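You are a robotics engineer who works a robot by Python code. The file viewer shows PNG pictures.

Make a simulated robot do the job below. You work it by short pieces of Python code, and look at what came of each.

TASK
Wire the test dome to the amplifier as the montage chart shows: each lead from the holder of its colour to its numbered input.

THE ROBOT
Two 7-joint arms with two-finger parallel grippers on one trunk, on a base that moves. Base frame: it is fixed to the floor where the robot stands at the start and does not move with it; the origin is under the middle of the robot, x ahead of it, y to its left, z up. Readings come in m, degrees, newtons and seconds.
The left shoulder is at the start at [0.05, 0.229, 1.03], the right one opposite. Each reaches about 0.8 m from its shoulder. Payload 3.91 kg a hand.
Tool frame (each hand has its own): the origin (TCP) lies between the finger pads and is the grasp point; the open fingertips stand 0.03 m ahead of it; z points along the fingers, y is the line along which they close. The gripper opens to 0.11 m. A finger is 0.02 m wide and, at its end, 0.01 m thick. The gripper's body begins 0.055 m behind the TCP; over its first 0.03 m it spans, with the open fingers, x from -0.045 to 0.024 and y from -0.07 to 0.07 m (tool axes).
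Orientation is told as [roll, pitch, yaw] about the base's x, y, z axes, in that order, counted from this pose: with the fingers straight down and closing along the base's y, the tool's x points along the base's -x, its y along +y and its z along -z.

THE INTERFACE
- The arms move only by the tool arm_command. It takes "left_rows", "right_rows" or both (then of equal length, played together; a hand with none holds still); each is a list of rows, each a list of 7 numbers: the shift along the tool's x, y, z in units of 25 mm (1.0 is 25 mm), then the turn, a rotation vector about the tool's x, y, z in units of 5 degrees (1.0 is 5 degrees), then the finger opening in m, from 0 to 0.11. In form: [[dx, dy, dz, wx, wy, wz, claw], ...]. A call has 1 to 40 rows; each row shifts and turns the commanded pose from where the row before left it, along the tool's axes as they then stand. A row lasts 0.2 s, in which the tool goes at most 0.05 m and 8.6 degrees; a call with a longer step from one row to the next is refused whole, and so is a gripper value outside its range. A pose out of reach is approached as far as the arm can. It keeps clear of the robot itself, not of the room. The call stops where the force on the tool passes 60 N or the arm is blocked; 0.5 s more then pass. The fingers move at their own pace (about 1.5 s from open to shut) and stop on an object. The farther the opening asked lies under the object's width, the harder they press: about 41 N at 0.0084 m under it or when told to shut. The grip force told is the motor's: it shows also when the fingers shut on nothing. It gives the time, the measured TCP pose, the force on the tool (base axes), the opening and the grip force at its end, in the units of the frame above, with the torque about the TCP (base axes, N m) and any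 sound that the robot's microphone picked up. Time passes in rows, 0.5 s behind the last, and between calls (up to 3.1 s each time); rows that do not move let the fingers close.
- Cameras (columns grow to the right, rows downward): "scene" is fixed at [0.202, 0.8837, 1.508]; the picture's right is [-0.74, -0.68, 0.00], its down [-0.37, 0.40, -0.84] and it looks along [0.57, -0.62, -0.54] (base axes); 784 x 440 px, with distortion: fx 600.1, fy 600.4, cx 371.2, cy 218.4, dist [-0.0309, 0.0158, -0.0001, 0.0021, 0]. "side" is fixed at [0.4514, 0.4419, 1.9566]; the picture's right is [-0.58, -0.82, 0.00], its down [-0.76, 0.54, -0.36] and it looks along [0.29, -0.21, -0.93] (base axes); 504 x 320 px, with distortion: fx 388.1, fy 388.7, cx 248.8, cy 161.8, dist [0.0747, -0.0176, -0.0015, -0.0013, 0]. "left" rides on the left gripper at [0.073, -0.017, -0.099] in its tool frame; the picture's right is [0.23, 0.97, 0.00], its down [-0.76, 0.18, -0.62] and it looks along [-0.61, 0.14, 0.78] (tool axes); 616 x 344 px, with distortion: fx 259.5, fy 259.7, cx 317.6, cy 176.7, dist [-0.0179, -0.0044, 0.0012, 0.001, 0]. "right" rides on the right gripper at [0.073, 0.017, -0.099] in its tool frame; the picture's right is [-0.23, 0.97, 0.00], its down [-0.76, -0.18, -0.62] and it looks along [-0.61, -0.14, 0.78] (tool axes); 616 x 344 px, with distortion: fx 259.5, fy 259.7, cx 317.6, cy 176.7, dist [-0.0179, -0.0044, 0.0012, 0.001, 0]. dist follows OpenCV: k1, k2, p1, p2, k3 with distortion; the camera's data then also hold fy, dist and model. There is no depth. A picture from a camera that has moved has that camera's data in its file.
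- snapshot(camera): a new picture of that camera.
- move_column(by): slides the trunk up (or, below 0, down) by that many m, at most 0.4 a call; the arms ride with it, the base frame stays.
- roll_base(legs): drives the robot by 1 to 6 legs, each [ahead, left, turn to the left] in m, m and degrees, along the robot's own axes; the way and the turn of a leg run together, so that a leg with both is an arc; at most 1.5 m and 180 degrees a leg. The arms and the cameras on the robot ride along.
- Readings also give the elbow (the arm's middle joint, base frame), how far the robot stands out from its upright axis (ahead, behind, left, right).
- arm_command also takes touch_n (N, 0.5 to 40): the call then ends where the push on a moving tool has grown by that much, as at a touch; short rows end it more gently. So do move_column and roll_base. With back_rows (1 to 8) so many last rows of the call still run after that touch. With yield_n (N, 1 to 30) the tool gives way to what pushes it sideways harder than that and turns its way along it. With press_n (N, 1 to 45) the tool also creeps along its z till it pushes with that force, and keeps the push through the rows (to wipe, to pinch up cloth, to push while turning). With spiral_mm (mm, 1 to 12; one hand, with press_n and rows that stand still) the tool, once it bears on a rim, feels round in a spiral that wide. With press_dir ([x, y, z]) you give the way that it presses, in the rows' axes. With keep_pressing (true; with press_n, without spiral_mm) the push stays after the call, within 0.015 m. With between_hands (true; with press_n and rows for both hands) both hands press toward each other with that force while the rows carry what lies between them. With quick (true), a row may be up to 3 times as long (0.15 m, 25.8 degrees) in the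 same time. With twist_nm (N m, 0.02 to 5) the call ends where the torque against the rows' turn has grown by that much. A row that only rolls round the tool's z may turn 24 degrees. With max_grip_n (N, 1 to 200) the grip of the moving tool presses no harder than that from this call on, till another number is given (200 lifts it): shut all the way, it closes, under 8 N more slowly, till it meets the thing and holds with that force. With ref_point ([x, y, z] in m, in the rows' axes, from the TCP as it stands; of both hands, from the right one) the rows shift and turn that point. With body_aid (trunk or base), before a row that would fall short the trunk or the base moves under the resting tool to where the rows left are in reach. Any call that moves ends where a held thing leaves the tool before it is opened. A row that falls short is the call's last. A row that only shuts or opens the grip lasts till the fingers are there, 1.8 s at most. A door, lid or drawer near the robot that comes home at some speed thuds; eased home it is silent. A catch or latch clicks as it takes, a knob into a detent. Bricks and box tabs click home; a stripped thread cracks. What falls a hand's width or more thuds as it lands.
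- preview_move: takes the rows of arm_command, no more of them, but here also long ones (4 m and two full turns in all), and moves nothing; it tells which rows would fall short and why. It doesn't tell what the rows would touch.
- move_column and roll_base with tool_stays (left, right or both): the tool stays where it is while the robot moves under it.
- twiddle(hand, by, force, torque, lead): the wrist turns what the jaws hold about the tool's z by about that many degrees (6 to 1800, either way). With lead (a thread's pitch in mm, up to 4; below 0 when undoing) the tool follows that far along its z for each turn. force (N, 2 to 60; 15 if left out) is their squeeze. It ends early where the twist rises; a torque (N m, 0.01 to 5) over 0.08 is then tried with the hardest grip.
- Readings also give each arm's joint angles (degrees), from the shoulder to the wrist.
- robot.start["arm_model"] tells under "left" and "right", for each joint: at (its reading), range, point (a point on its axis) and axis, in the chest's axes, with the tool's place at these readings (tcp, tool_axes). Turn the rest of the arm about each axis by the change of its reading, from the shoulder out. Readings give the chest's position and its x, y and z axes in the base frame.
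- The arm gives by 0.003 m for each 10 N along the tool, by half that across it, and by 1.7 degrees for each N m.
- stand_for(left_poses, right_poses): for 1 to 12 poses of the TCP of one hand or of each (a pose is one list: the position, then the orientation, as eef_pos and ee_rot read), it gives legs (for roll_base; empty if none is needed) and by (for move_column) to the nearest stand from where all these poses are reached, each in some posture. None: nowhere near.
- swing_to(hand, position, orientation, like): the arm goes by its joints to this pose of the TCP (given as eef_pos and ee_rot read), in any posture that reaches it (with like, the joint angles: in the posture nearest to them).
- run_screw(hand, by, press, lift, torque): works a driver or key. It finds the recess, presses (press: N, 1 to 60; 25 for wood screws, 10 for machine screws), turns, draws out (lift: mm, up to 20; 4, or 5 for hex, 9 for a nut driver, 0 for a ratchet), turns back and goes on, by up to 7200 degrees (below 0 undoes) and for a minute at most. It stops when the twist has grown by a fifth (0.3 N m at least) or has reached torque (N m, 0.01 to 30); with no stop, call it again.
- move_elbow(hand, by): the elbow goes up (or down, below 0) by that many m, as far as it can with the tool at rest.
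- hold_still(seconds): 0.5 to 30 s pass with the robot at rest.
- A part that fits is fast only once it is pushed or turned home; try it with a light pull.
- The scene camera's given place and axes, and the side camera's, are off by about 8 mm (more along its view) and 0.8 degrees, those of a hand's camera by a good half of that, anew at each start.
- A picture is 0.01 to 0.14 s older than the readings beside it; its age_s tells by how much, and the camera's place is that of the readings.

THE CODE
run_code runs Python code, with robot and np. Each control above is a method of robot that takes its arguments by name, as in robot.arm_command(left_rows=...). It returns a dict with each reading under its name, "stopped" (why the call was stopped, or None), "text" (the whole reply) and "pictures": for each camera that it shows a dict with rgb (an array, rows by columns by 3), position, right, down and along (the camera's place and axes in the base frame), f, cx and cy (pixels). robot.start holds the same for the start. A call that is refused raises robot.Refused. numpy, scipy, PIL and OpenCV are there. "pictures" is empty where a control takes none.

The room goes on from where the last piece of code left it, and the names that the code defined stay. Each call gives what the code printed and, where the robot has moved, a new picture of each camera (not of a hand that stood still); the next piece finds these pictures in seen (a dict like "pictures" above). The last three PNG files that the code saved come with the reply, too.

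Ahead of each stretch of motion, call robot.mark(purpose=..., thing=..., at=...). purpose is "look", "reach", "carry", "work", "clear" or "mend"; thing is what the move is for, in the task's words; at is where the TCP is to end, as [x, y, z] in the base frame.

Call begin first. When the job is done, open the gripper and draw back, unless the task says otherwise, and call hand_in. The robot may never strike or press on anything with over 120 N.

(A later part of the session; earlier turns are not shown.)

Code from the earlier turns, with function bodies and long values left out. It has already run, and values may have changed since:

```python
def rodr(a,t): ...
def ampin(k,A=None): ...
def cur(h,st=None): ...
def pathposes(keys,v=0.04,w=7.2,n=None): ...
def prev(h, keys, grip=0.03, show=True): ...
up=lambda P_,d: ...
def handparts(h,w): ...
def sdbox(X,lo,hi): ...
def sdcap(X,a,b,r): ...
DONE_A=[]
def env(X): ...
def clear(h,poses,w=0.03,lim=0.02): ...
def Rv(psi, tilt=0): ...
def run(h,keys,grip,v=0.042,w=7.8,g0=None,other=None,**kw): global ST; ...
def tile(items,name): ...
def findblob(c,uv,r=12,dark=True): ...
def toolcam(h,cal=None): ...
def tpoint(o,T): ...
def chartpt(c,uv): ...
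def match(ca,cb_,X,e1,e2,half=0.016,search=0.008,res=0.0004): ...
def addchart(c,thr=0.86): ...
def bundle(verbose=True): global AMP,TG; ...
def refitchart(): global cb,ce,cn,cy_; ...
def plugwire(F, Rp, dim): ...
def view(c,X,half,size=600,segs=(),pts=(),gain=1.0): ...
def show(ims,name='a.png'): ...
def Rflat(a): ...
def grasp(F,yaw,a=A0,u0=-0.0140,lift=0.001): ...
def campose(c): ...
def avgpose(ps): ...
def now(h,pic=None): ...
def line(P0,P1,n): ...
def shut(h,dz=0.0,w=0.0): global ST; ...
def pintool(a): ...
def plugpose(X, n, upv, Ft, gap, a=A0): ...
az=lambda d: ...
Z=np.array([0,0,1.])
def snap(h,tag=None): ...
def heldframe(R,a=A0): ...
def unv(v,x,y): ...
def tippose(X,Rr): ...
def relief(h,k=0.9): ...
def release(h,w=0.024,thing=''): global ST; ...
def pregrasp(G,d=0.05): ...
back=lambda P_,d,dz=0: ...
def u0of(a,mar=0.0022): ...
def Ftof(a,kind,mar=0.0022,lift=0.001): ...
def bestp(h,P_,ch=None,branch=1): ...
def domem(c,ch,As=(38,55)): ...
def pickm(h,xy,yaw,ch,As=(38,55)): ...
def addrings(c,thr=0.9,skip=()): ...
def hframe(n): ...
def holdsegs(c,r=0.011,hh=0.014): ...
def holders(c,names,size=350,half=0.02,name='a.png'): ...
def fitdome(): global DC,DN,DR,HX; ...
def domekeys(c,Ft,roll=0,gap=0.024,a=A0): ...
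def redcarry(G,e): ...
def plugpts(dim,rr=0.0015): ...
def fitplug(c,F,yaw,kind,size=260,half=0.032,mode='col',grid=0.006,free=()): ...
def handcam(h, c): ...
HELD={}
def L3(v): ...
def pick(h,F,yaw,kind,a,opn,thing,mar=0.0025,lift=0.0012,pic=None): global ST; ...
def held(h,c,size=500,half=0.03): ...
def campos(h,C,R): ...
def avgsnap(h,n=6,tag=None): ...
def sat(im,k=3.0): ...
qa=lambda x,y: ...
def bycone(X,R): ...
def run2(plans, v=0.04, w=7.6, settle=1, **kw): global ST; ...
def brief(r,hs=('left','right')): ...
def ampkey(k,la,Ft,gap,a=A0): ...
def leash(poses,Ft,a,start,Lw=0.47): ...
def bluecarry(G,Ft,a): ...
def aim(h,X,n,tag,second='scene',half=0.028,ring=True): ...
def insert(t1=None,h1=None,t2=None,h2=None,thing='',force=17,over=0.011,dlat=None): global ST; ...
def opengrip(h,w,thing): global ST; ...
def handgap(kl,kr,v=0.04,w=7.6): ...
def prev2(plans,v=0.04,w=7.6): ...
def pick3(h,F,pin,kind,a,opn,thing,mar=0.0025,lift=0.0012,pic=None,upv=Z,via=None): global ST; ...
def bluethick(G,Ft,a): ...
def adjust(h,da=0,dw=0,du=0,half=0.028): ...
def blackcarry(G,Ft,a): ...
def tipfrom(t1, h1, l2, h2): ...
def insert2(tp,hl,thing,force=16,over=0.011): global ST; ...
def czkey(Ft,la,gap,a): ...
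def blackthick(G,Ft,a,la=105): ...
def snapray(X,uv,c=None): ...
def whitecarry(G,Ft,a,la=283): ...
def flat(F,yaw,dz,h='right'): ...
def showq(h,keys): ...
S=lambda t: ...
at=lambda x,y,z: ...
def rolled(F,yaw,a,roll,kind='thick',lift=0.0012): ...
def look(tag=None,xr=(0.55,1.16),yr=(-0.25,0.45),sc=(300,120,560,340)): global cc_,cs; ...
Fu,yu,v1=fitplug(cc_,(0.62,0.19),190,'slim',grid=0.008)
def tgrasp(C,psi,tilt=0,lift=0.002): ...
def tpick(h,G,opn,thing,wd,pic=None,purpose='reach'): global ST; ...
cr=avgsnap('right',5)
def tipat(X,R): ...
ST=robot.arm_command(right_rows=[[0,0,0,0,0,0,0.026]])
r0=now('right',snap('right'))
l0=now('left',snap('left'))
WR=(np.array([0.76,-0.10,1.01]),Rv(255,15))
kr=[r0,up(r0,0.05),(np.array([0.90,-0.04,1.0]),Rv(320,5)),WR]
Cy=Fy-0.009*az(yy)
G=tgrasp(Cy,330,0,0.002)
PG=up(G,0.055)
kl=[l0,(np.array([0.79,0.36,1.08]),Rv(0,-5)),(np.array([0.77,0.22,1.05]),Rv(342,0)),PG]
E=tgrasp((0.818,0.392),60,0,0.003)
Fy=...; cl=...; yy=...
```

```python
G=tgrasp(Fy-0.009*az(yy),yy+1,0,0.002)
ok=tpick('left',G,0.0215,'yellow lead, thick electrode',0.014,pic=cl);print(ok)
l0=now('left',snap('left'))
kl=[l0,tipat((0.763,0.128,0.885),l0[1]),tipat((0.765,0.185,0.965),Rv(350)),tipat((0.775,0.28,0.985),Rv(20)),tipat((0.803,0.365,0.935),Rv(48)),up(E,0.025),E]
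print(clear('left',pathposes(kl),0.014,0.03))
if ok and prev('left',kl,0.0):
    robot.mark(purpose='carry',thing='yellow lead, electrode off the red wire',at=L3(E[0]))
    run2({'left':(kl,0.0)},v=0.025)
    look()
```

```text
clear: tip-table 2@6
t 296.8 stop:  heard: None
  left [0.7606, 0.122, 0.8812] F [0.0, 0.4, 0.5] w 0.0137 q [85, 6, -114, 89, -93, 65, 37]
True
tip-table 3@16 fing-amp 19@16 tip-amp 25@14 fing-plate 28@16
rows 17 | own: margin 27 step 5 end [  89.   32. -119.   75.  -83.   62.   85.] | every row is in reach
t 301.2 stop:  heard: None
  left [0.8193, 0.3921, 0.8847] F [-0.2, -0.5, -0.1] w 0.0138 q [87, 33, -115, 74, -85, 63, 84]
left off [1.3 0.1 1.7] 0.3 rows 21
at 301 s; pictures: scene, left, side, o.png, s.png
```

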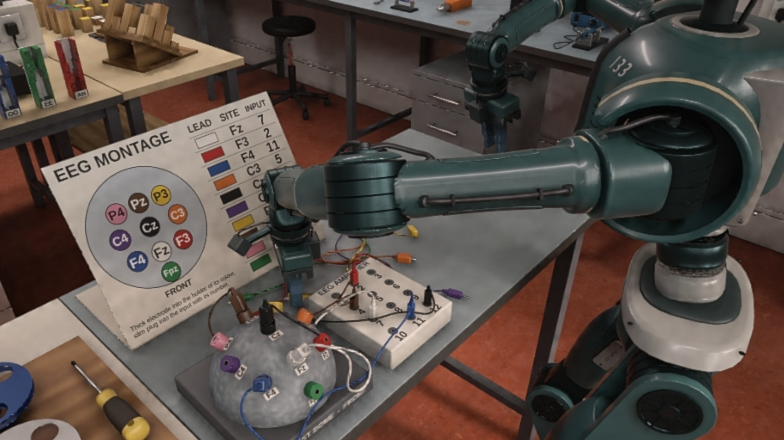

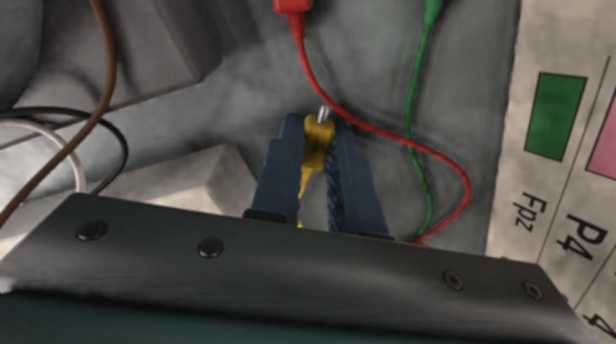

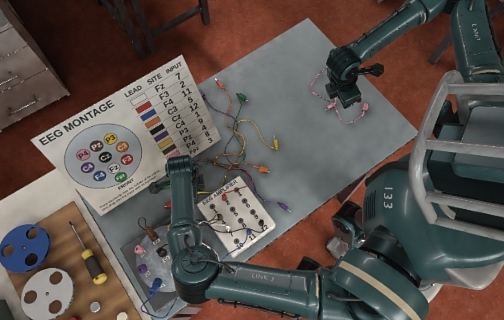

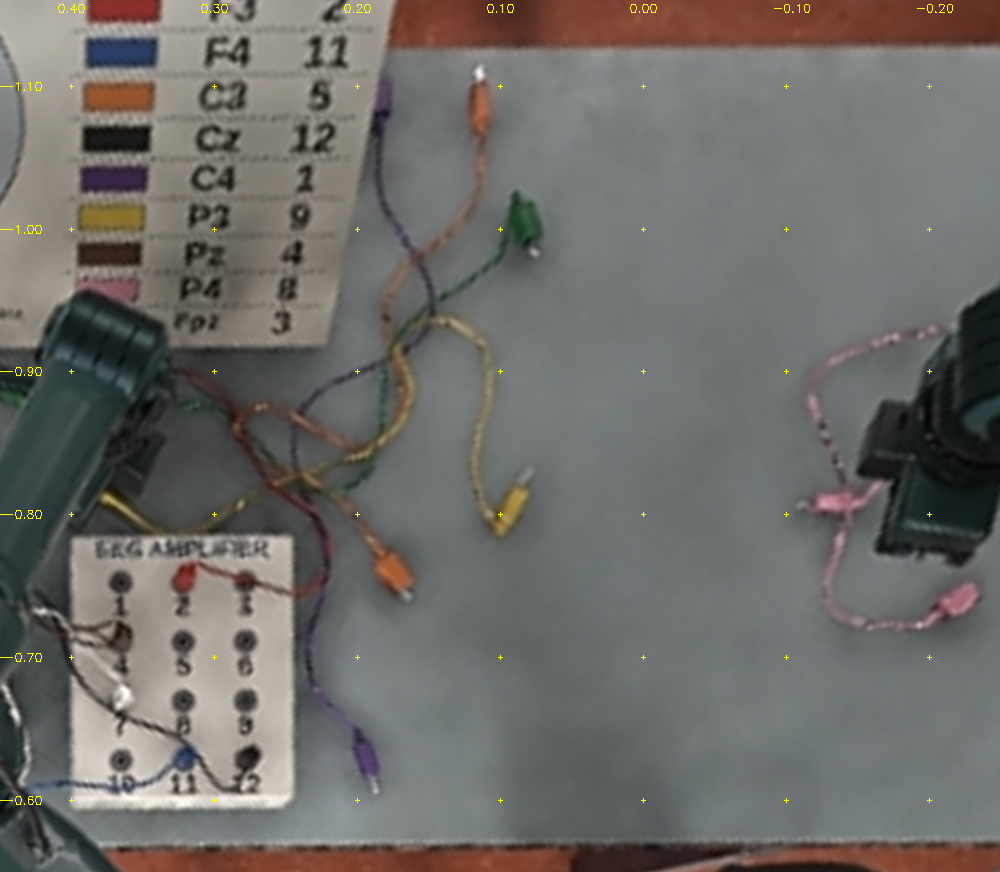

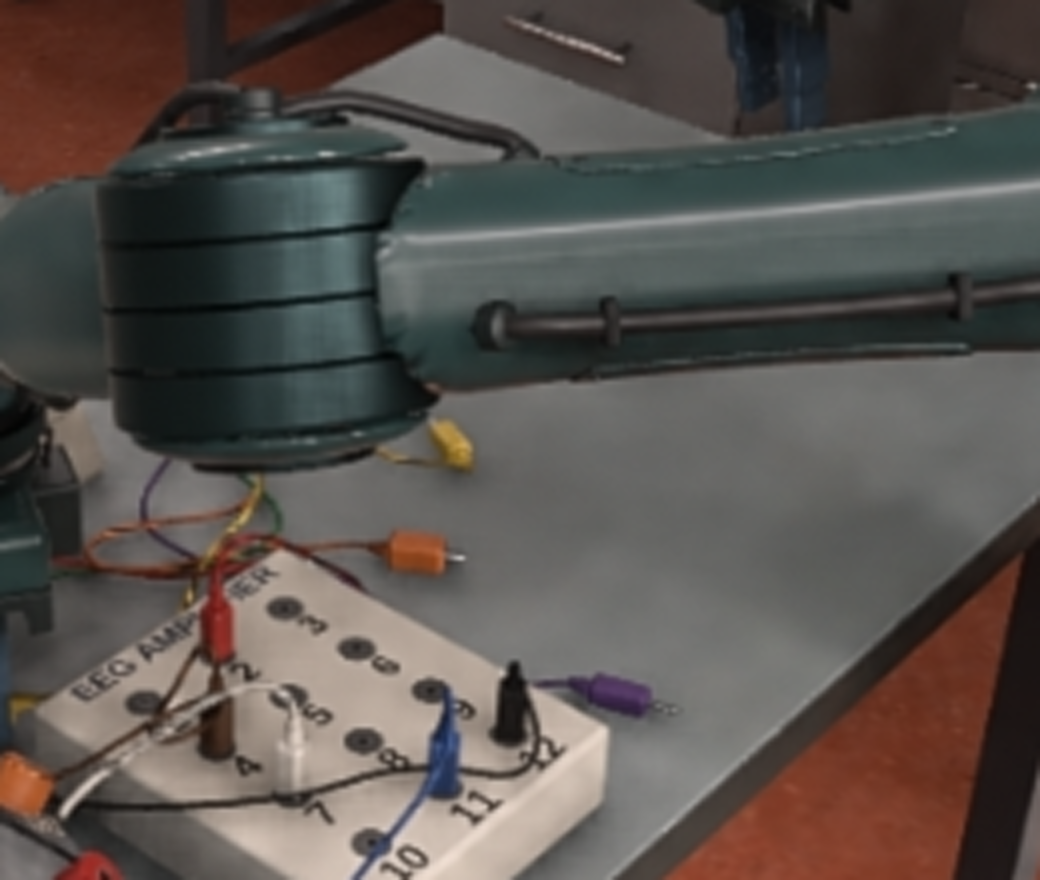

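```python
for a in (46,48,52):
    g=grasp(Fu,yu,a,u0of(a,0.0025),0.0012);m,q=bestp('right',g,None,-1);print('pick',a,round(m),clear('right',[g],0.022,0.02))
    for la in (270,285,300,315,330):
        Ft=Ftof(a,'slim');P=ampkey(1,la,Ft,0.024,a);P0=ampkey(1,la,Ft,0.0,a)
        m,q=bestp('right',P,None,-1);print('  ',la,P[0].round(3),round(m),None if q is None else q.round(),'|',clear('right',[P,P0],0.022,0.015))
    for la in (340,0,20,40):
        P=ampkey(1,la,Ft,0.024,a);P0=ampkey(1,la,Ft,0.0,a)
        m,q=bestp('left',P,None,1);print('  L',la,P[0].round(3),round(m),None if q is None else q.round(),'|',clear('left',[P,P0],0.022,0.015))
```

```text
pick 46 15 tip-table 1@0 body-amp 6@0 fing-amp 15@0 fing-table 19@0
   270 [0.741 0.345 0.949] 25 [ 66.   2. -88.  81.  61. -41.   7.] | tip-amp 2@1 fing-aplug 3@1 tip-aplug 7@1
   285 [0.748 0.346 0.949] 24 [ 68.   1. -87.  72.  87. -42. -27.] | fing-aplug -7@1 tip-aplug 2@1 tip-amp 2@1
   300 [0.753 0.348 0.949] 19 [ 72.  -4. -92.  58. 114. -49. -58.] | fing-aplug -5@1 tip-aplug -3@1 tip-amp 2@1
   315 [0.758 0.352 0.949] 9 [ 72. -14. -88.  36. 121. -67. -82.] | fing-aplug -4@1 tip-aplug 1@1 tip-amp 2@1
   330 [0.762 0.357 0.949] -1 None | tip-amp 2@1 fing-aplug 3@1 tip-aplug 7@1
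  L 340 [0.764 0.361 0.949] 10 [  94.    7. -137.   53.  -57.  103.   -3.] | tip-amp 2@1 fing-aplug 7@1 tip-aplug 11@1
  L 0 [0.765 0.369 0.949] 8 [  90.   11. -133.   44.  -50.  107.    8.] | tip-amp 2@1 tip-aplug 13@1 fing-aplug 15@1
  L 20 [0.764 0.377 0.949] 10 [  90.   15. -137.   42.  -36.  105.   18.] | tip-amp 2@1 tip-aplug 13@1
  L 40 [0.76  0.384 0.949] 15 [  89.   25. -127.   48.  -36.  100.   36.] | tip-amp 2@1
pick 48 16 tip-table 1@0 body-amp 7@0 fing-amp 16@0 fing-table 20@0
   270 [0.741 0.344 0.948] 26 [ 66.   3. -89.  82.  60. -39.   8.] | tip-amp 2@1 fing-aplug 3@1 tip-aplug 7@1
   285 [0.748 0.345 0.948] 25 [ 67.   2. -88.  72.  89. -40. -29.] | fing-aplug -8@1 tip-aplug 1@1 tip-amp 2@1
   300 [0.754 0.348 0.948] 20 [ 72.  -3. -92.  58. 116. -48. -61.] | fing-aplug -5@1 tip-aplug -3@1 tip-amp 2@1
   315 [0.759 0.351 0.948] 9 [ 72. -14. -89.  35. 124. -67. -84.] | fing-aplug -4@1 tip-aplug 1@1 tip-amp 2@1
   330 [0.763 0.356 0.948] -1 None | tip-amp 2@1 fing-aplug 3@1 tip-aplug 7@1
  L 340 [0.764 0.36  0.948] 9 [  92.    6. -137.   50.  -57.  106.   -3.] | tip-amp 2@1 fing-aplug 7@1 tip-aplug 10@1
  L 0 [0.766 0.369 0.948] 7 [  90.    8. -140.   40.  -44.  108.    4.] | tip-amp 2@1 tip-aplug 13@1
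  L 20 [0.764 0.377 0.948] 7 [  88.   13. -137.   38.  -36.  108.   17.] | tip-amp 2@1 tip-aplug 13@1
  L 40 [0.76  0.385 0.948] 13 [  90.   22. -134.   44.  -28.  101.   32.] | tip-amp 2@1
pick 52 17 tip-table 1@0 body-amp 9@0 fing-amp 18@0
   270 [0.741 0.343 0.947] 28 [ 65.   5. -90.  83.  58. -34.   9.] | tip-amp 2@1 fing-aplug 3@1 tip-aplug 7@1
   285 [0.748 0.344 0.947] 26 [ 66.   3. -88.  73.  93. -36. -33.] | fing-aplug -8@1 tip-aplug 1@1 tip-amp 2@1
   300 [0.754 0.347 0.947] 21 [ 71.  -2. -93.  58. 122. -46. -66.] | fing-aplug -5@1 tip-aplug -3@1 tip-amp 2@1
   315 [0.759 0.351 0.947] 9 [ 71. -14. -89.  33. 129. -67. -88.] | fing-aplug -4@1 tip-aplug 1@1 tip-amp 2@1
   330 [0.763 0.356 0.947] -1 None | tip-amp 2@1 fing-aplug 3@1 tip-aplug 7@1
  L 340 [0.765 0.36  0.947] 4 [  89.    4. -136.   44.  -59.  111.   -6.] | tip-amp 2@1 fing-aplug 7@1 tip-aplug 10@1
  L 0 [0.767 0.369 0.947] 0 [  87.    3. -147.   31.  -39.  113.   -1.] | tip-amp 2@1 tip-aplug 13@1
  L 20 [0.765 0.377 0.947] 1 [  85.    8. -144.   27.  -30.  114.   12.] | tip-amp 2@1 tip-aplug 13@1
  L 40 [0.761 0.385 0.947] 8 [  86.   20. -134.   36.  -27.  107.   30.] | tip-amp 2@1
at 301 s; pictures: none, as the robot has not moved
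```

```python
for a in (44,48):
    Ft=Ftof(a,'slim')
    for la in (215,225,235,245,255):
        P=ampkey(1,la,Ft,0.024,a);P0=ampkey(1,la,Ft,0.0,a)
        m,q=bestp('right',P,None,-1);print(a,la,P[0].round(3),round(m),None if q is None else q.round(),'|',clear('right',[P,P0],0.022,0.02))
    for la in (30,45,60,75):
        P=ampkey(1,la,Ft,0.024,a);P0=ampkey(1,la,Ft,0.0,a)
        m,q=bestp('left',P,None,1);print('  L',la,P[0].round(3),round(m),None if q is None else q.round(),'|',clear('left',[P,P0],0.022,0.02))
for a,y in ((44,200),(44,192),(42,190)):
    g=grasp(Fu,y,a,u0of(a,0.0025),0.0012);print(a,y,round(bestp('left',g,None,1)[0]),clear('left',[g],0.022,0.025))
```

```text
44 215 [0.722 0.355 0.949] 8 [ 63. -15. -92.  79.  21. -80.  80.] | cam-aplug -5@1 tip-aplug -5@1 fing-aplug -4@1 tip-amp 2@1 body-aplug 17@1
44 225 [0.725 0.352 0.949] 13 [ 60. -10. -88.  83.  20. -74.  68.] | fing-aplug -6@1 cam-aplug -5@1 tip-aplug -1@1 tip-amp 2@1
44 235 [0.728 0.349 0.949] 17 [ 62.  -6. -89.  85.  25. -66.  59.] | fing-aplug -6@1 tip-aplug -3@1 cam-aplug -1@1 tip-amp 2@1
44 245 [0.731 0.347 0.949] 20 [ 63.  -3. -89.  86.  32. -58.  48.] | fing-aplug -6@1 tip-aplug -0@1 tip-amp 2@1
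44 255 [0.735 0.346 0.949] 23 [ 65.  -0. -89.  85.  42. -51.  35.] | fing-aplug -7@1 tip-aplug 2@1 tip-amp 2@1
  L 30 [0.762 0.381 0.949] 15 [  91.   21. -132.   47.  -36.  100.   28.] | tip-amp 2@1 tip-aplug 15@1
  L 45 [0.758 0.385 0.949] 19 [  91.   28. -128.   53.  -34.   94.   40.] | tip-amp 2@1 tip-aplug 17@1 body-hold 18@1
  L 60 [0.753 0.389 0.949] 27 [  87.   39. -115.   61.  -40.   88.   55.] | tip-amp 2@1 cam-dome 7@1 body-hold 9@1 cam-dplug 13@0 tip-aplug 13@1 wrist-dplug 14@1 body-dome 14@1
  L 75 [0.747 0.392 0.949] 36 [  84.   48. -108.   71.  -42.   79.   68.] | cam-dome -25@1 cam-hold -9@0 cam-dplug -9@1 wrist-dplug -7@1 tip-amp 2@1 body-hold 6@1 tip-aplug 11@1 body-dome 14@1 fing-aplug 20@1
48 215 [0.721 0.355 0.948] 9 [ 57. -14. -89.  80.  10. -81.  77.] | tip-aplug -6@1 cam-aplug -5@1 fing-aplug -4@1 tip-amp 2@1 cam-amp 15@1 body-aplug 15@1 fing-amp 18@1
48 225 [0.724 0.351 0.948] 14 [ 59.  -9. -89.  85.  14. -73.  70.] | fing-aplug -6@1 cam-aplug -5@1 tip-aplug -1@1 tip-amp 2@1 cam-amp 15@1 fing-amp 18@1
48 235 [0.727 0.349 0.948] 18 [ 60.  -5. -90.  87.  19. -64.  62.] | fing-aplug -6@1 tip-aplug -3@1 cam-aplug -1@1 tip-amp 2@1 cam-amp 16@1 fing-amp 18@1
48 245 [0.731 0.347 0.948] 22 [ 62.  -1. -90.  88.  27. -55.  52.] | fing-aplug -6@1 tip-aplug -1@1 tip-amp 2@1 fing-amp 18@1 cam-amp 20@1
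48 255 [0.735 0.345 0.948] 25 [ 64.   2. -89.  87.  37. -47.  38.] | fing-aplug -8@1 tip-aplug 1@1 tip-amp 2@1 fing-amp 18@1
  L 30 [0.763 0.381 0.948] 9 [  88.   18. -132.   40.  -35.  106.   26.] | tip-amp 2@1 tip-aplug 15@1 fing-amp 18@1
  L 45 [0.759 0.386 0.948] 16 [  88.   26. -128.   47.  -32.   99.   38.] | tip-amp 2@1 tip-aplug 17@1 body-hold 17@1 fing-amp 18@1
  L 60 [0.754 0.39  0.948] 24 [  89.   35. -123.   56.  -30.   90.   50.] | tip-amp 2@1 body-hold 2@1 cam-dome 4@1 wrist-dplug 7@1 body-dome 10@1 tip-aplug 13@1 cam-dplug 15@0 body-dplug 18@1 fing-amp 18@1
  L 75 [0.748 0.393 0.948] 33 [  83.   46. -108.   67.  -38.   82.   65.] | cam-dome -32@1 cam-hold -10@0 cam-dplug -7@0 wrist-dplug -4@1 tip-amp 2@1 body-hold 4@1 body-dome 8@1 tip-aplug 11@1 wrist-hold 16@1 fing-amp 18@1
44 200 31 tip-table 1@0 body-amp 5@0 fing-amp 15@0 fing-table 18@0 body-aplug 24@0
44 192 30 tip-table 1@0 body-amp 5@0 fing-table 18@0 fing-amp 23@0
42 190 27 tip-table 1@0 body-amp 3@0 fing-table 17@0 fing-amp 25@0
at 301 s; pictures: none, as the robot has not moved
```

```python
for roll in (-8,0,8):
    g=rolled(Fu,yu,45,roll,'slim',0.0012+0.016*abs(np.sin(np.radians(roll))));print(roll,round(bestp('left',g,None,1)[0]),clear('left',[g],0.021,0.025))
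robot.mark(purpose='clear',thing='yellow lead',at=L3(up(cur('left'),0.05)[0]))
ST=robot.arm_command(left_rows=[[0,0,0,0,0,0,0.022]]);brief(ST,['left'])
l0=now('left',snap('left'));G=grasp(Fu,yu,46,u0of(46,0.0025),0.0012);PG=(G[0]+[0.014,0.0,0.055],G[1])
kl=[l0,up(l0,0.06),(np.array([0.79,0.33,1.04]),Rv(0,0)),(np.array([0.73,0.24,1.05]),Rv(290,12)),(np.array([0.68,0.20,1.0]),Rv(230,35)),PG]
showq('left',kl[2:]);print(clear('left',pathposes(kl),0.022,0.03))
if prev('left',kl+[G]):
    robot.mark(purpose='reach',thing='purple lead, slim plug',at=L3(PG[0]))
    run2({'left':(kl,0.021)})
    cl=avgsnap('left',5);ch=handcam('left',cl)
    Fu,yu,v2=fitplug(ch,Fu,yu,'slim',grid=0.003);show([v2,view(ch,Fu,0.06,500,gain=1.2)])
```

```text
-8 31 tip-table 0@0 body-amp 11@0 fing-table 17@0 fing-amp 22@0
0 32 tip-table 1@0 body-amp 5@0 fing-amp 15@0 fing-table 19@0 body-aplug 23@0
8 35 body-amp -0@0 tip-table 0@0 fing-amp 9@0 body-aplug 13@0 fing-table 17@0
t 301.9 stop:  heard: None
  left [0.819, 0.3921, 0.8847] F [0.0, 0.4, -0.3] w 0.0216 q [87, 33, -115, 74, -85, 63, 84]
[0.79 0.33 1.04] 34 [ 101.   38. -105.   94.  -82.   81.   39.]
[0.73 0.24 1.05] 30 [ 86.  42. -84. 114. -88.  82. -14.]
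[0.68 0.2  1.  ] 40 [  91.   37. -104.  104.  -57.   72.  -89.]
[0.66  0.2   0.934] 30 [  88.   23. -117.   90.  -49.   81. -121.]
fing-amp 19@0 tip-amp 24@0 tip-table 24@0
rows 37 | own: margin 25 step 7 end [  71.   25. -103.   87.  -66.   87. -118.] | every row is in reach
t 309.1 stop:  heard: None
  left [0.6608, 0.1992, 0.9342] F [0.9, 0.8, 0.6] w 0.0216 q [76, 26, -98, 90, -61, 91, -113]
left off [ 0.6 -0.8 -0.2] 0.5 rows 35
fit [0.6181 0.1896 0.8551] yaw 199.4 moved [0.1 0.4 0. ]
at 309 s; pictures: scene, left, side, a.png
```

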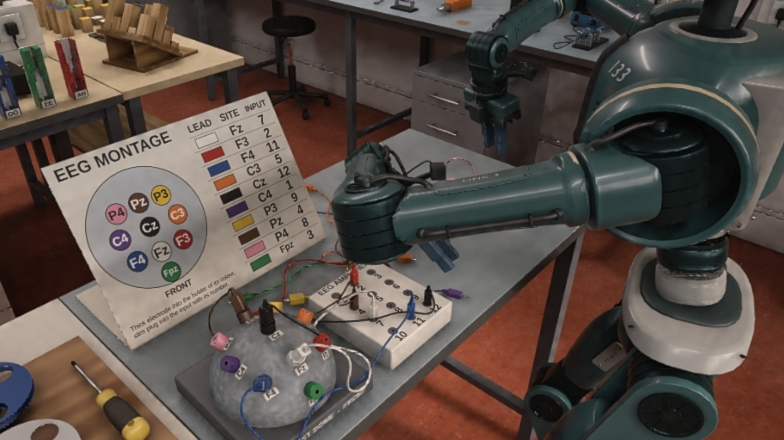

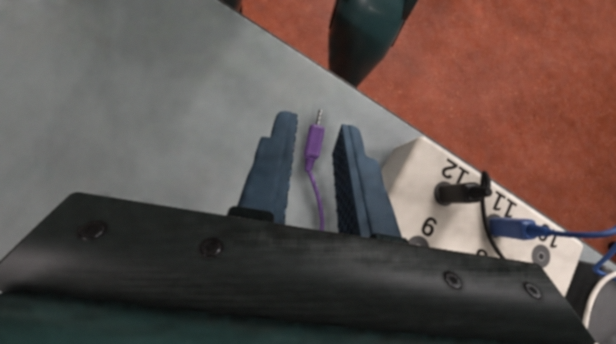

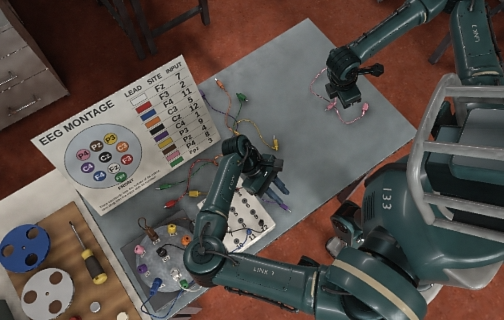

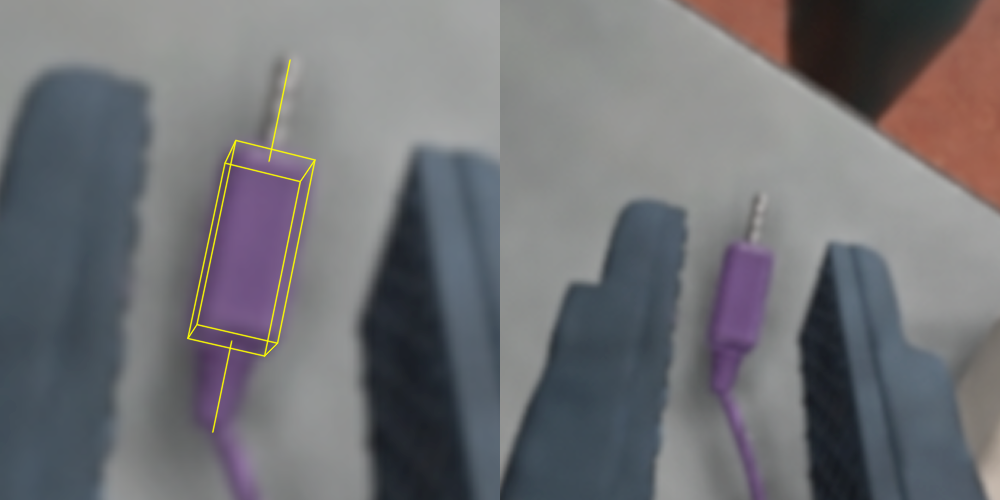

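```python
upv=rodr(az(yu),np.radians(-4))@Z
ok=pick3('left',Fu,az(yu),'slim',46,0.020,'purple lead, slim plug',lift=0.0025,pic=cl,upv=upv);print(ok)
H=HELD['left'];l0=H['G']
P=ampkey(1,22,H['Ft'],0.024,H['a'])
kl=[l0,(l0[0]+[0.012,0.003,0.05],l0[1]),(np.array([0.715,0.215,0.985]),Rv(245,25)),(np.array([0.775,0.26,1.01]),Rv(300,-5)),(np.array([0.79,0.335,1.0]),Rv(350,-32)),up(P,0.025),P]
showq('left',kl);print(clear('left',pathposes(kl),0.011,0.025));prev('left',kl,0.0)
An=np.array([0.80,0.232,0.853]);print([round(np.linalg.norm(k[0]+k[1]@(H['Ft']-0.036*pintool(H['a'])[0])-An),3) for k in kl])
```

```text
clear: tip-table 1@6 body-amp 11@6
t 311.3 stop:  heard: None
  left [0.6481, 0.1977, 0.8811] F [0.5, -0.1, 0.0] w 0.011 q [71, 23, -102, 86, -66, 90, -114]
Ft [ 4.  -0.3 40.4] planned [ 4.   0.  39.4] a 46.1
True
[0.648 0.198 0.881] 30 [  82.   20. -117.   86.  -56.   81. -120.]
[0.66  0.201 0.931] 30 [  88.   21. -116.   88.  -51.   85. -119.]
[0.715 0.215 0.985] 40 [ 85.  38. -95. 104. -73.  73. -70.]
[0.775 0.26  1.01 ] 33 [ 100.   27. -107.   97.  -83.   82.   -8.]
[0.79  0.335 1.   ] 17 [ 103.   13. -130.   61.  -53.   97.   10.]
[0.766 0.379 0.975] 9 [  94.   16. -138.   45.  -34.  106.   21.]
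[0.766 0.379 0.95 ] 9 [  91.   15. -138.   41.  -34.  105.   19.]
body-amp 19@0 tip-aplug 21@31 tip-table 21@0
rows 32 | own: margin 9 step 8 end [  91.   15. -138.   41.  -34.  105.   19.] | every row is in reach
[np.float64(0.151), np.float64(0.148), np.float64(0.135), np.float64(0.156), np.float64(0.185), np.float64(0.195), np.float64(0.18)]
at 311 s; pictures: scene, left, side
```

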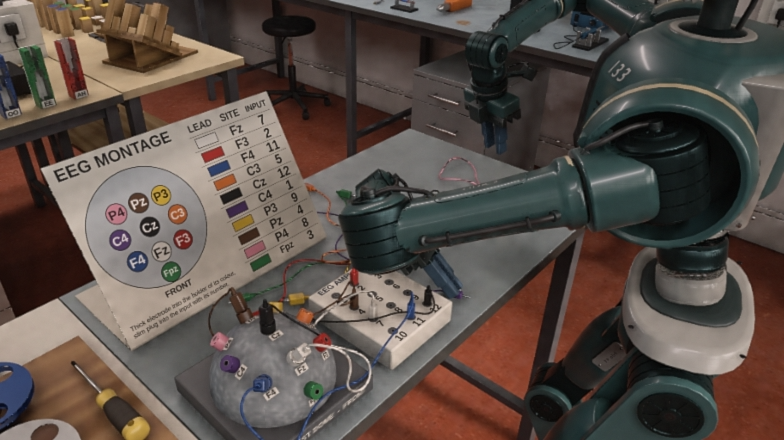

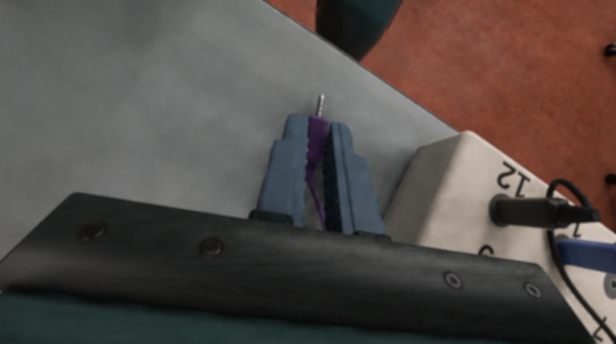

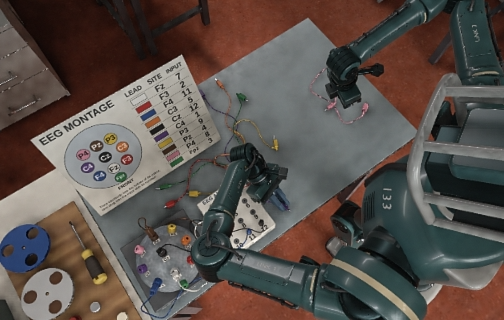

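```python
P=ampkey(1,32,H['Ft'],0.024,H['a'])
kl=[l0,(l0[0]+[0.012,0.003,0.05],l0[1]),(np.array([0.715,0.215,0.985]),Rv(245,25)),(np.array([0.78,0.26,1.005]),Rv(300,-5)),(np.array([0.795,0.34,0.995]),Rv(355,-30)),up(P,0.022),P]
print(clear('left',pathposes(kl)+[ampkey(1,32,H['Ft'],0.0,H['a'])],0.011,0.025))
if prev('left',kl+[ampkey(1,32,H['Ft'],-0.004,H['a'])],0.0):
    robot.mark(purpose='carry',thing='purple lead, slim plug to input 1',at=L3(P[0]))
    run2({'left':(kl,0.0)},v=0.03)
    seen['left']=avgsnap('left',3)
    aim('left',ampin(1),Z,'purple_aim',second='scene');look()
```

```text
tip-amp 3@34 body-amp 18@0 fing-amp 20@34 tip-aplug 20@34 tip-table 21@0
rows 34 | own: margin 11 step 8 end [  86.   18. -133.   39.  -34.  102.   26.] | every row is in reach
t 318.3 stop:  heard: None
  left [0.762, 0.3801, 0.9488] F [-0.4, -0.2, 0.0] w 0.0106 q [82, 24, -110, 44, -52, 108, 35]
left off [-1.7 -2.6 -0.7] 0.53 rows 34
ring 0.97 [-0.6 -0.4]
tip-hole [-2.1 -2.2  8.6] along 8.6 tilt 0.4
at 318 s; pictures: scene, left, side, a.png, o.png, s.png
```

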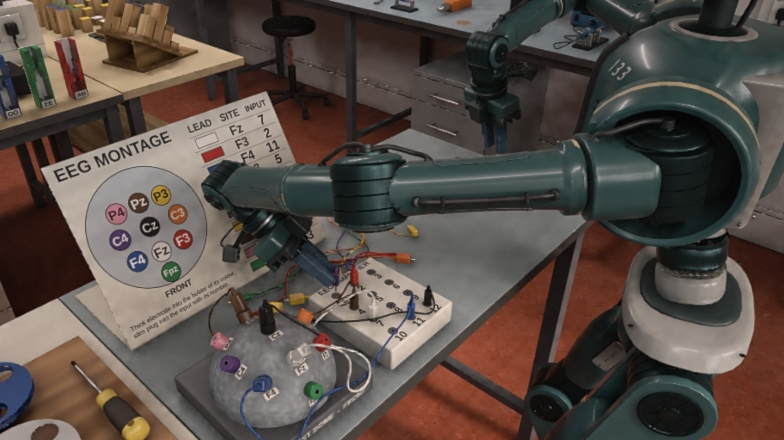

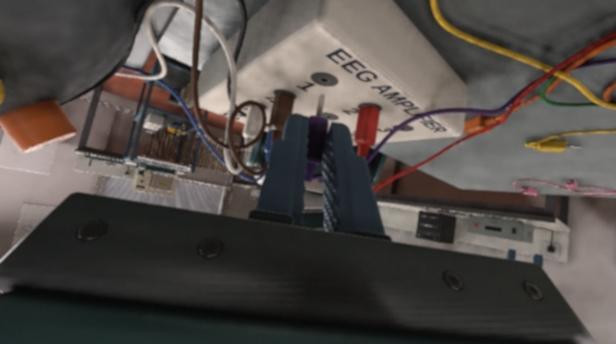

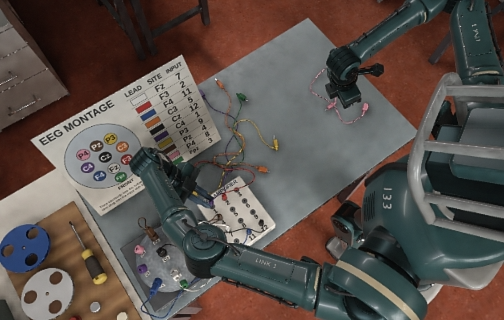

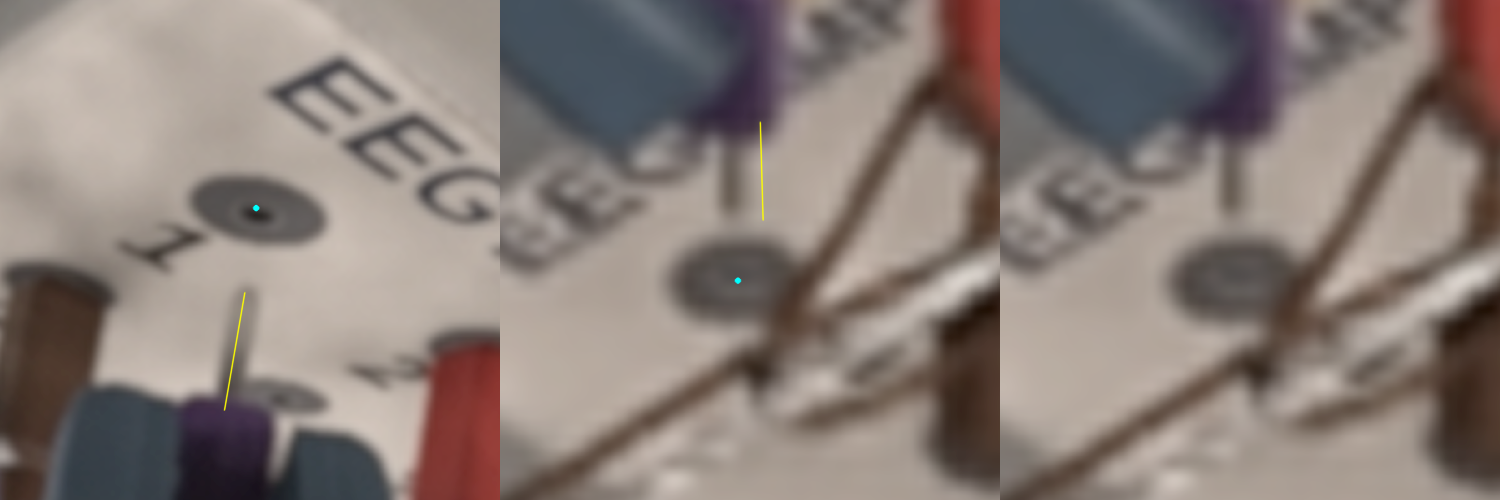

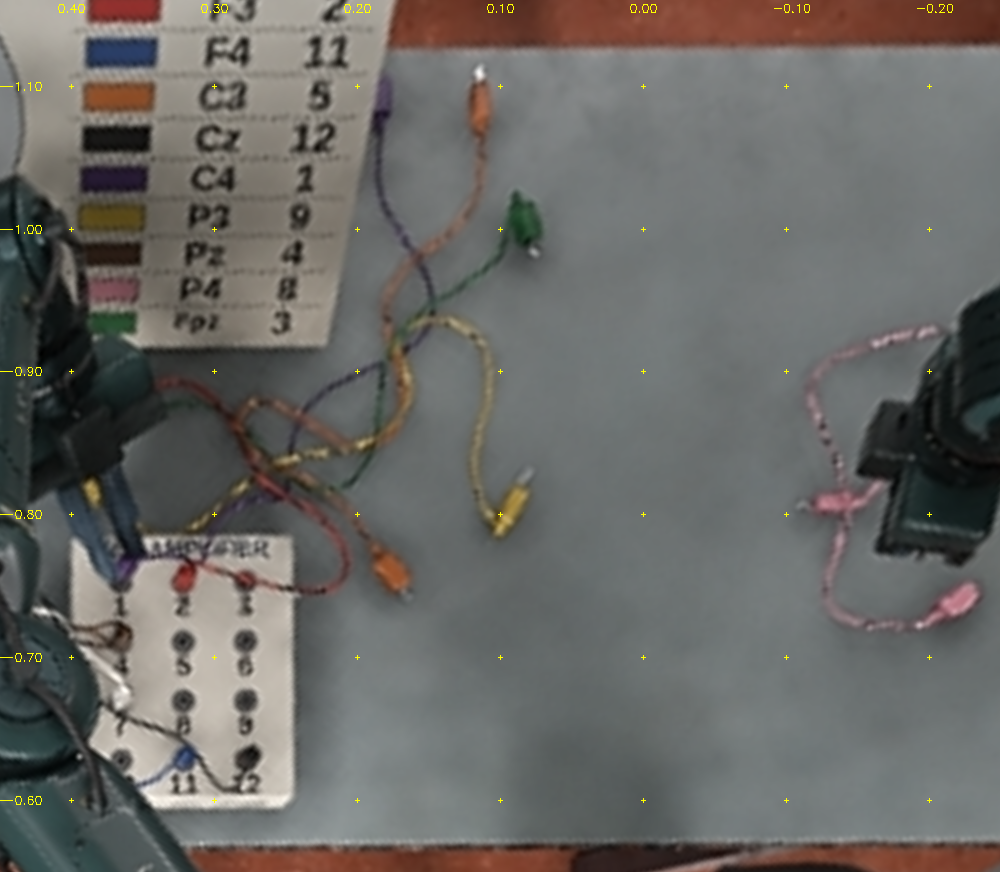

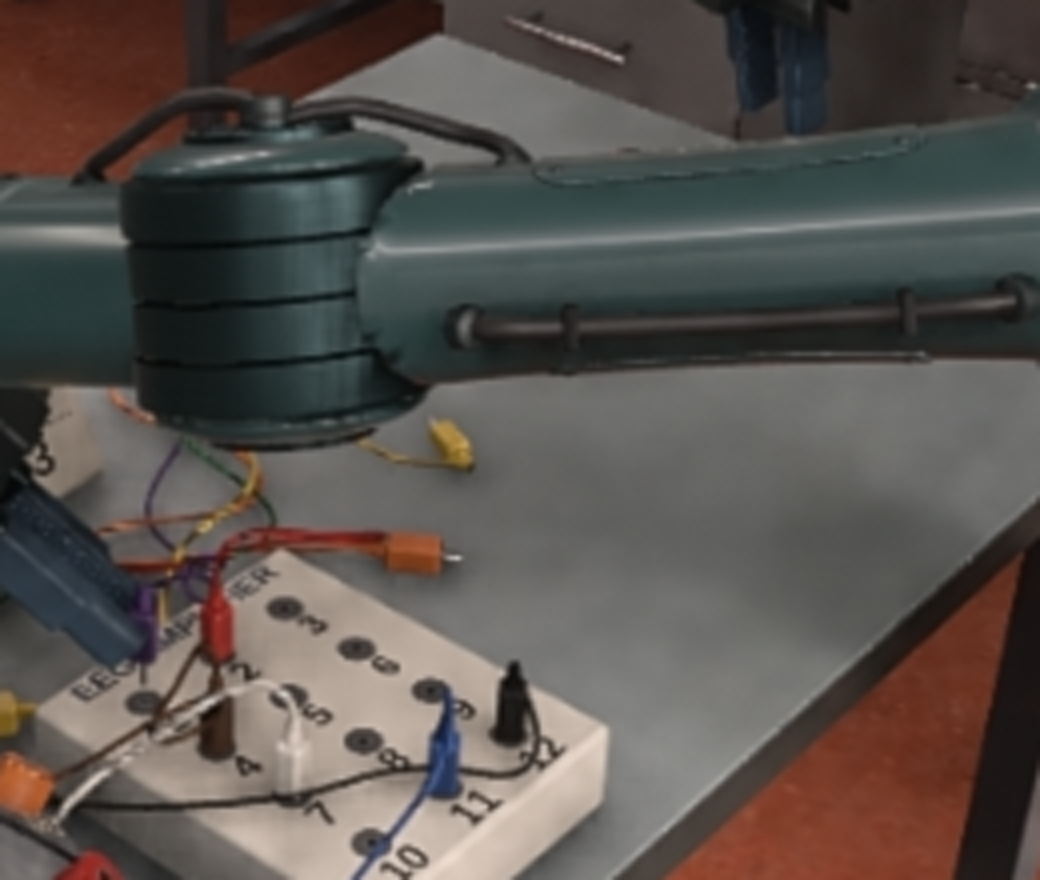

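```python
tp,hl=tipfrom((247,290),(256,212),(232,140,233,212),(238,279))
print(insert2(tp,hl,'purple lead, slim plug into input 1'))
```

```text
tip vs model u,v,w [-1.1 -0.1  3.2] own shift [ 0.1  0.2 -0.4]
shift [-0.7  0.2  0. ] gap 9.4
t 322.1 stop: stopped in row 16 (left hand): the force on the tool changed by as much as was asked; the  heard: snap
  left [0.7618, 0.3804, 0.926] F [2.1, -0.4, 4.0] w 0.0106 q [80, 22, -109, 40, -52, 107, 32]
depth 12.7 side [ 1.1 -0.5  0. ]
snap
at 322 s; pictures: scene, left, side, a.png
```

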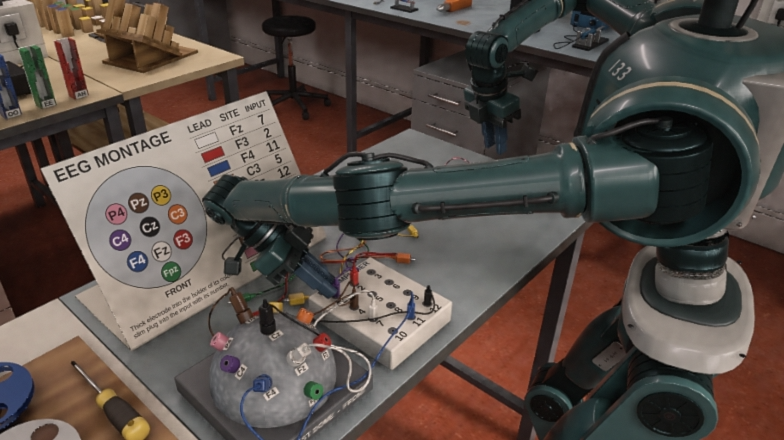

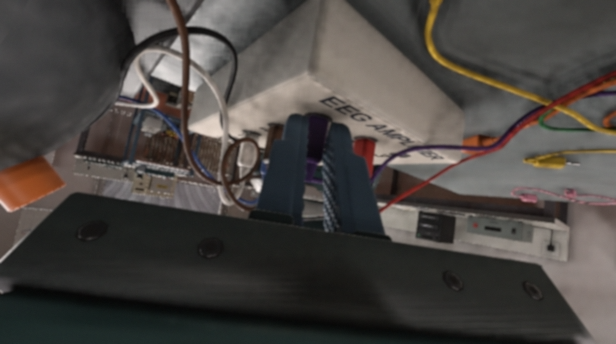

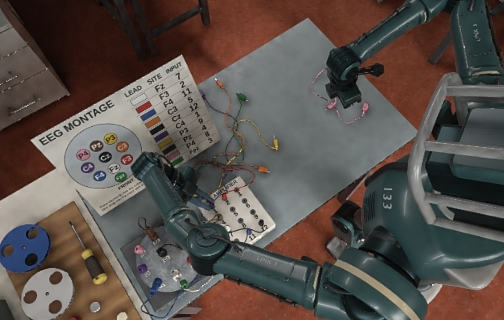

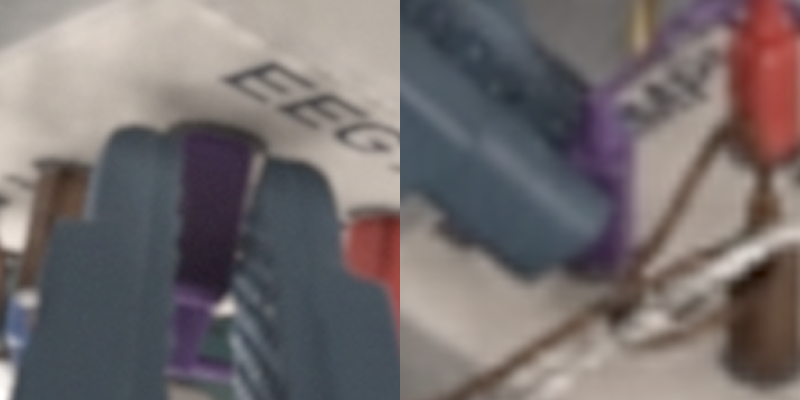

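```python
DONE_A.append(1)
chr_=handcam('right',avgsnap('right',2))
Fr,yr_,v1=fitplug(handcam('right',cr),(0.83,0.476),90,'thick',grid=0.006) if False else (np.array([0.826,0.474,0.857]),92,None)
for a in (48,52,56,62):
    g=grasp(Fr,yr_,a,u0of(a,0.0025),0.0012);m,q=bestp('left',g,None,1);print('pick',a,round(m),None if q is None else q.round(),clear('left',[g],0.025,0.02))
    for roll in (-30,-15,0,15,30):
        P=domekeys('red',Ftof(a,'thick'),roll,0.022,a);m,q=bestp('left',P,None,1);print('   F3',roll,P[0].round(3),round(m),None if q is None else q.round(),clear('left',[P,domekeys('red',Ftof(a,'thick'),roll,0.0,a)],0.026,0.02))
```

```text
pick 48 28 [  83.   21. -119.   69. -118.   86.  135.] tip-table 1@0 fing-plate 7@0 body-amp 10@0 tip-plate 11@0 body-aplug 18@0 fing-table 20@0
   F3 -30 [0.627 0.462 1.001] 21 [ 112.   61. -126.  118.  -95.   92.   62.] tip-hold 8@1 tip-dome 16@1
   F3 -15 [0.625 0.467 1.002] 25 [ 111.   70. -122.  118.  -93.   87.   65.] tip-hold 8@1 tip-dome 16@1
   F3 0 [0.621 0.472 1.003] 25 [ 73.  80. -77. 119. -95.  88.  67.] tip-hold 8@1 tip-dome 16@1 fing-dplug 20@1
   F3 15 [0.617 0.476 1.002] 24 [  8.  76.  -6. 120. -97.  88.  69.] tip-hold 8@1 tip-dome 16@1 fing-dplug 16@1
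   F3 30 [0.612 0.479 1.001] 22 [-12.  64.  19. 122. -99.  88.  71.] tip-hold 8@1 tip-dome 16@1 fing-dplug 18@1
pick 52 29 [  80.   25. -112.   70. -121.   86.  132.] tip-table 1@0 fing-plate 7@0 tip-plate 11@0 body-amp 15@0 body-aplug 19@0
   F3 -30 [0.629 0.463 1.   ] 21 [ 110.   59. -124.  115.  -92.   94.   60.] tip-hold 7@1 tip-dome 16@1
   F3 -15 [0.626 0.468 1.002] 26 [ 110.   68. -121.  115.  -89.   88.   63.] tip-hold 7@1 tip-dome 16@1
   F3 0 [0.622 0.473 1.003] 28 [ 106.   77. -114.  116.  -87.   83.   65.] tip-hold 7@1 tip-dome 16@1 fing-dplug 19@1
   F3 15 [0.617 0.477 1.002] 27 [ 24.  82. -26. 117. -89.  83.  67.] tip-hold 8@1 fing-dplug 14@1 tip-dome 16@1
   F3 30 [0.612 0.48  1.   ] 25 [-10.  65.  17. 119. -95.  89.  69.] tip-hold 8@1 fing-dplug 15@1 tip-dome 16@1
pick 56 32 [  82.   26. -113.   71. -117.   83.  130.] tip-table 1@0 fing-plate 7@0 tip-plate 11@0 body-amp 19@0
   F3 -30 [0.63  0.464 1.   ] 20 [ 109.   58. -123.  111.  -89.   95.   59.] tip-hold 7@1 tip-dome 16@1
   F3 -15 [0.627 0.469 1.002] 25 [ 108.   67. -119.  112.  -86.   90.   61.] tip-hold 7@1 tip-dome 16@1
   F3 0 [0.623 0.474 1.002] 31 [ 105.   76. -113.  113.  -83.   84.   63.] tip-hold 7@1 tip-dome 16@1 fing-dplug 18@1
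   F3 15 [0.618 0.478 1.002] 30 [ 34.  82. -36. 114. -85.  84.  65.] tip-hold 7@1 fing-dplug 12@1 tip-dome 16@1
   F3 30 [0.613 0.481 1.   ] 29 [-11.  72.  14. 115. -87.  83.  67.] tip-hold 7@1 fing-dplug 12@1 tip-dome 16@1
pick 62 33 [  84.   28. -114.   71. -111.   79.  128.] tip-table 1@0 fing-plate 7@0 tip-plate 11@0
   F3 -30 [0.632 0.465 0.999] 17 [ 106.   56. -122.  106.  -84.   98.   56.] tip-hold 7@1 tip-dome 16@1
   F3 -15 [0.629 0.47  1.001] 22 [ 106.   65. -118.  106.  -81.   93.   58.] tip-hold 7@1 tip-dome 16@1
   F3 0 [0.625 0.475 1.001] 28 [ 103.   74. -112.  107.  -78.   87.   59.] tip-hold 7@1 tip-dome 16@1 fing-dplug 16@1
   F3 15 [0.62  0.48  1.001] 35 [ 86.  83. -93. 109. -75.  80.  60.] tip-hold 7@1 fing-dplug 10@1 tip-dome 16@1
   F3 30 [0.614 0.483 0.999] 34 [ -8.  79.   5. 110. -76.  79.  62.] tip-hold 7@1 fing-dplug 7@1 tip-dome 16@1 body-dplug 18@1
at 322 s; pictures: none, as the robot has not moved
```

```python
opengrip('left',0.020,'purple lead, slim plug')
l0=now('left',snap('left'));G=grasp(Fr,yr_,52,u0of(52,0.0025),0.0012);PG=(G[0]+[0.003,-0.012,0.05],G[1])
kl=[l0,back(l0,0.04,0.02),(np.array([0.815,0.415,0.995]),Rv(62,-8)),PG]
print(clear('left',pathposes(kl),0.024,0.02))
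if prev('left',kl+[G]):
    robot.mark(purpose='reach',thing='red lead, thick electrode',at=L3(PG[0]))
    run2({'left':(kl,([0,0.3,1],[0.020,0.020,0.024]))})
    cl=avgsnap('left',5);ch=handcam('left',cl)
    Fr,yr_,v2=fitplug(ch,Fr,yr_,'thick',grid=0.006);show([v2,view(ch,Fr,0.06,500,gain=1.2)])
```

```text
t 322.8 stop:  heard: None
  left [0.7611, 0.3808, 0.9268] F [0.4, 0.6, -0.6] w 0.0195 q [80, 22, -109, 40, -52, 107, 32]
tip-aplug 5@0
rows 19 | own: margin 8 step 8 end [  86.   22. -123.   70. -112.   81.  135.] | every row is in reach
t 326.8 stop:  heard: None
  left [0.8321, 0.4355, 0.9311] F [1.1, -0.6, -0.5] w 0.0233 q [93, 21, -125, 75, -107, 83, 135]
left off [2.1 2.  0.3] 0.58 rows 18
fit [0.8316 0.4736 0.857 ] yaw 82.3 moved [ 5.6 -0.4  0. ]
at 327 s; pictures: scene, left, side, a.png
```

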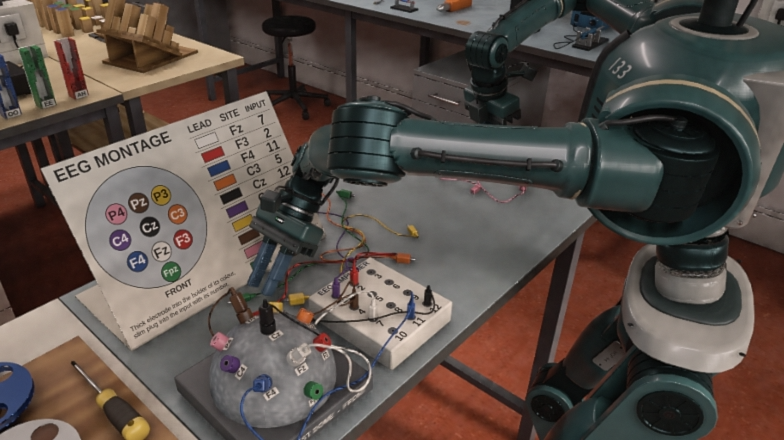

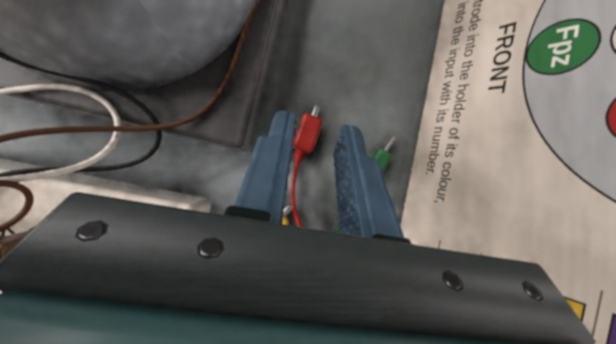

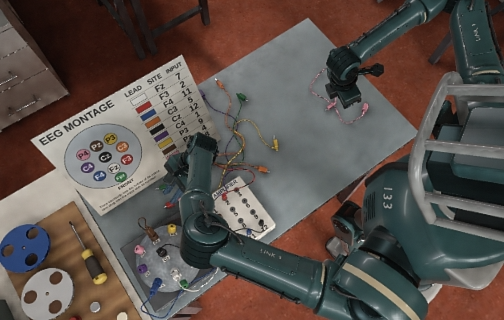

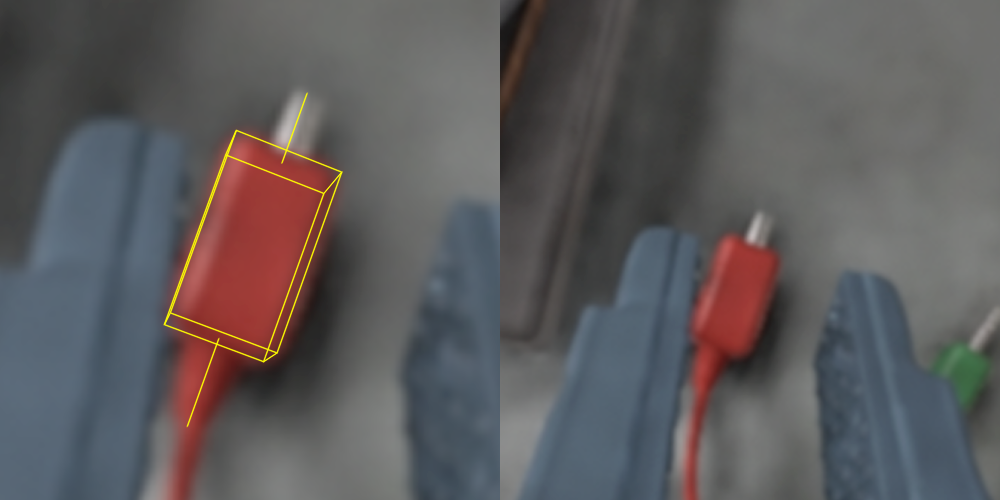

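```python
for y in (82,86):
    g=grasp(Fr,y,52,u0of(52,0.0025),0.0012);print(y,clear('left',[g],0.024,0.02))
ok=pick('left',Fr,85,'thick',52,0.024,'red lead, thick electrode',pic=cl);print(ok)
H=HELD['left'];l0=H['G'];P=domekeys('red',H['Ft'],-8,0.022,H['a']);print(P[0],'x',P[1][:,0].round(2),'z',P[1][:,2].round(2))
look()
```

```text
82 tip-table 1@0 fing-plate 7@0 tip-plate 12@0 body-aplug 13@0 body-amp 15@0
86 tip-table 1@0 fing-plate 10@0 tip-plate 15@0 body-amp 15@0 body-aplug 16@0
clear: tip-table 1@6 fing-plate 9@5
t 329.0 stop:  heard: None
  left [0.8297, 0.4453, 0.8803] F [-0.1, -0.9, 0.4] w 0.0137 q [86, 23, -124, 73, -115, 77, 131]
Ft [ 7.9 -0.2 35.7] planned [ 7.9  0.  36.3] a 52.1
True
[0.624  0.4705 1.0023] x [ 0.78  0.63 -0.07] z [-0.12  0.04 -0.99]
at 329 s; pictures: scene, left, side, o.png, s.png
```

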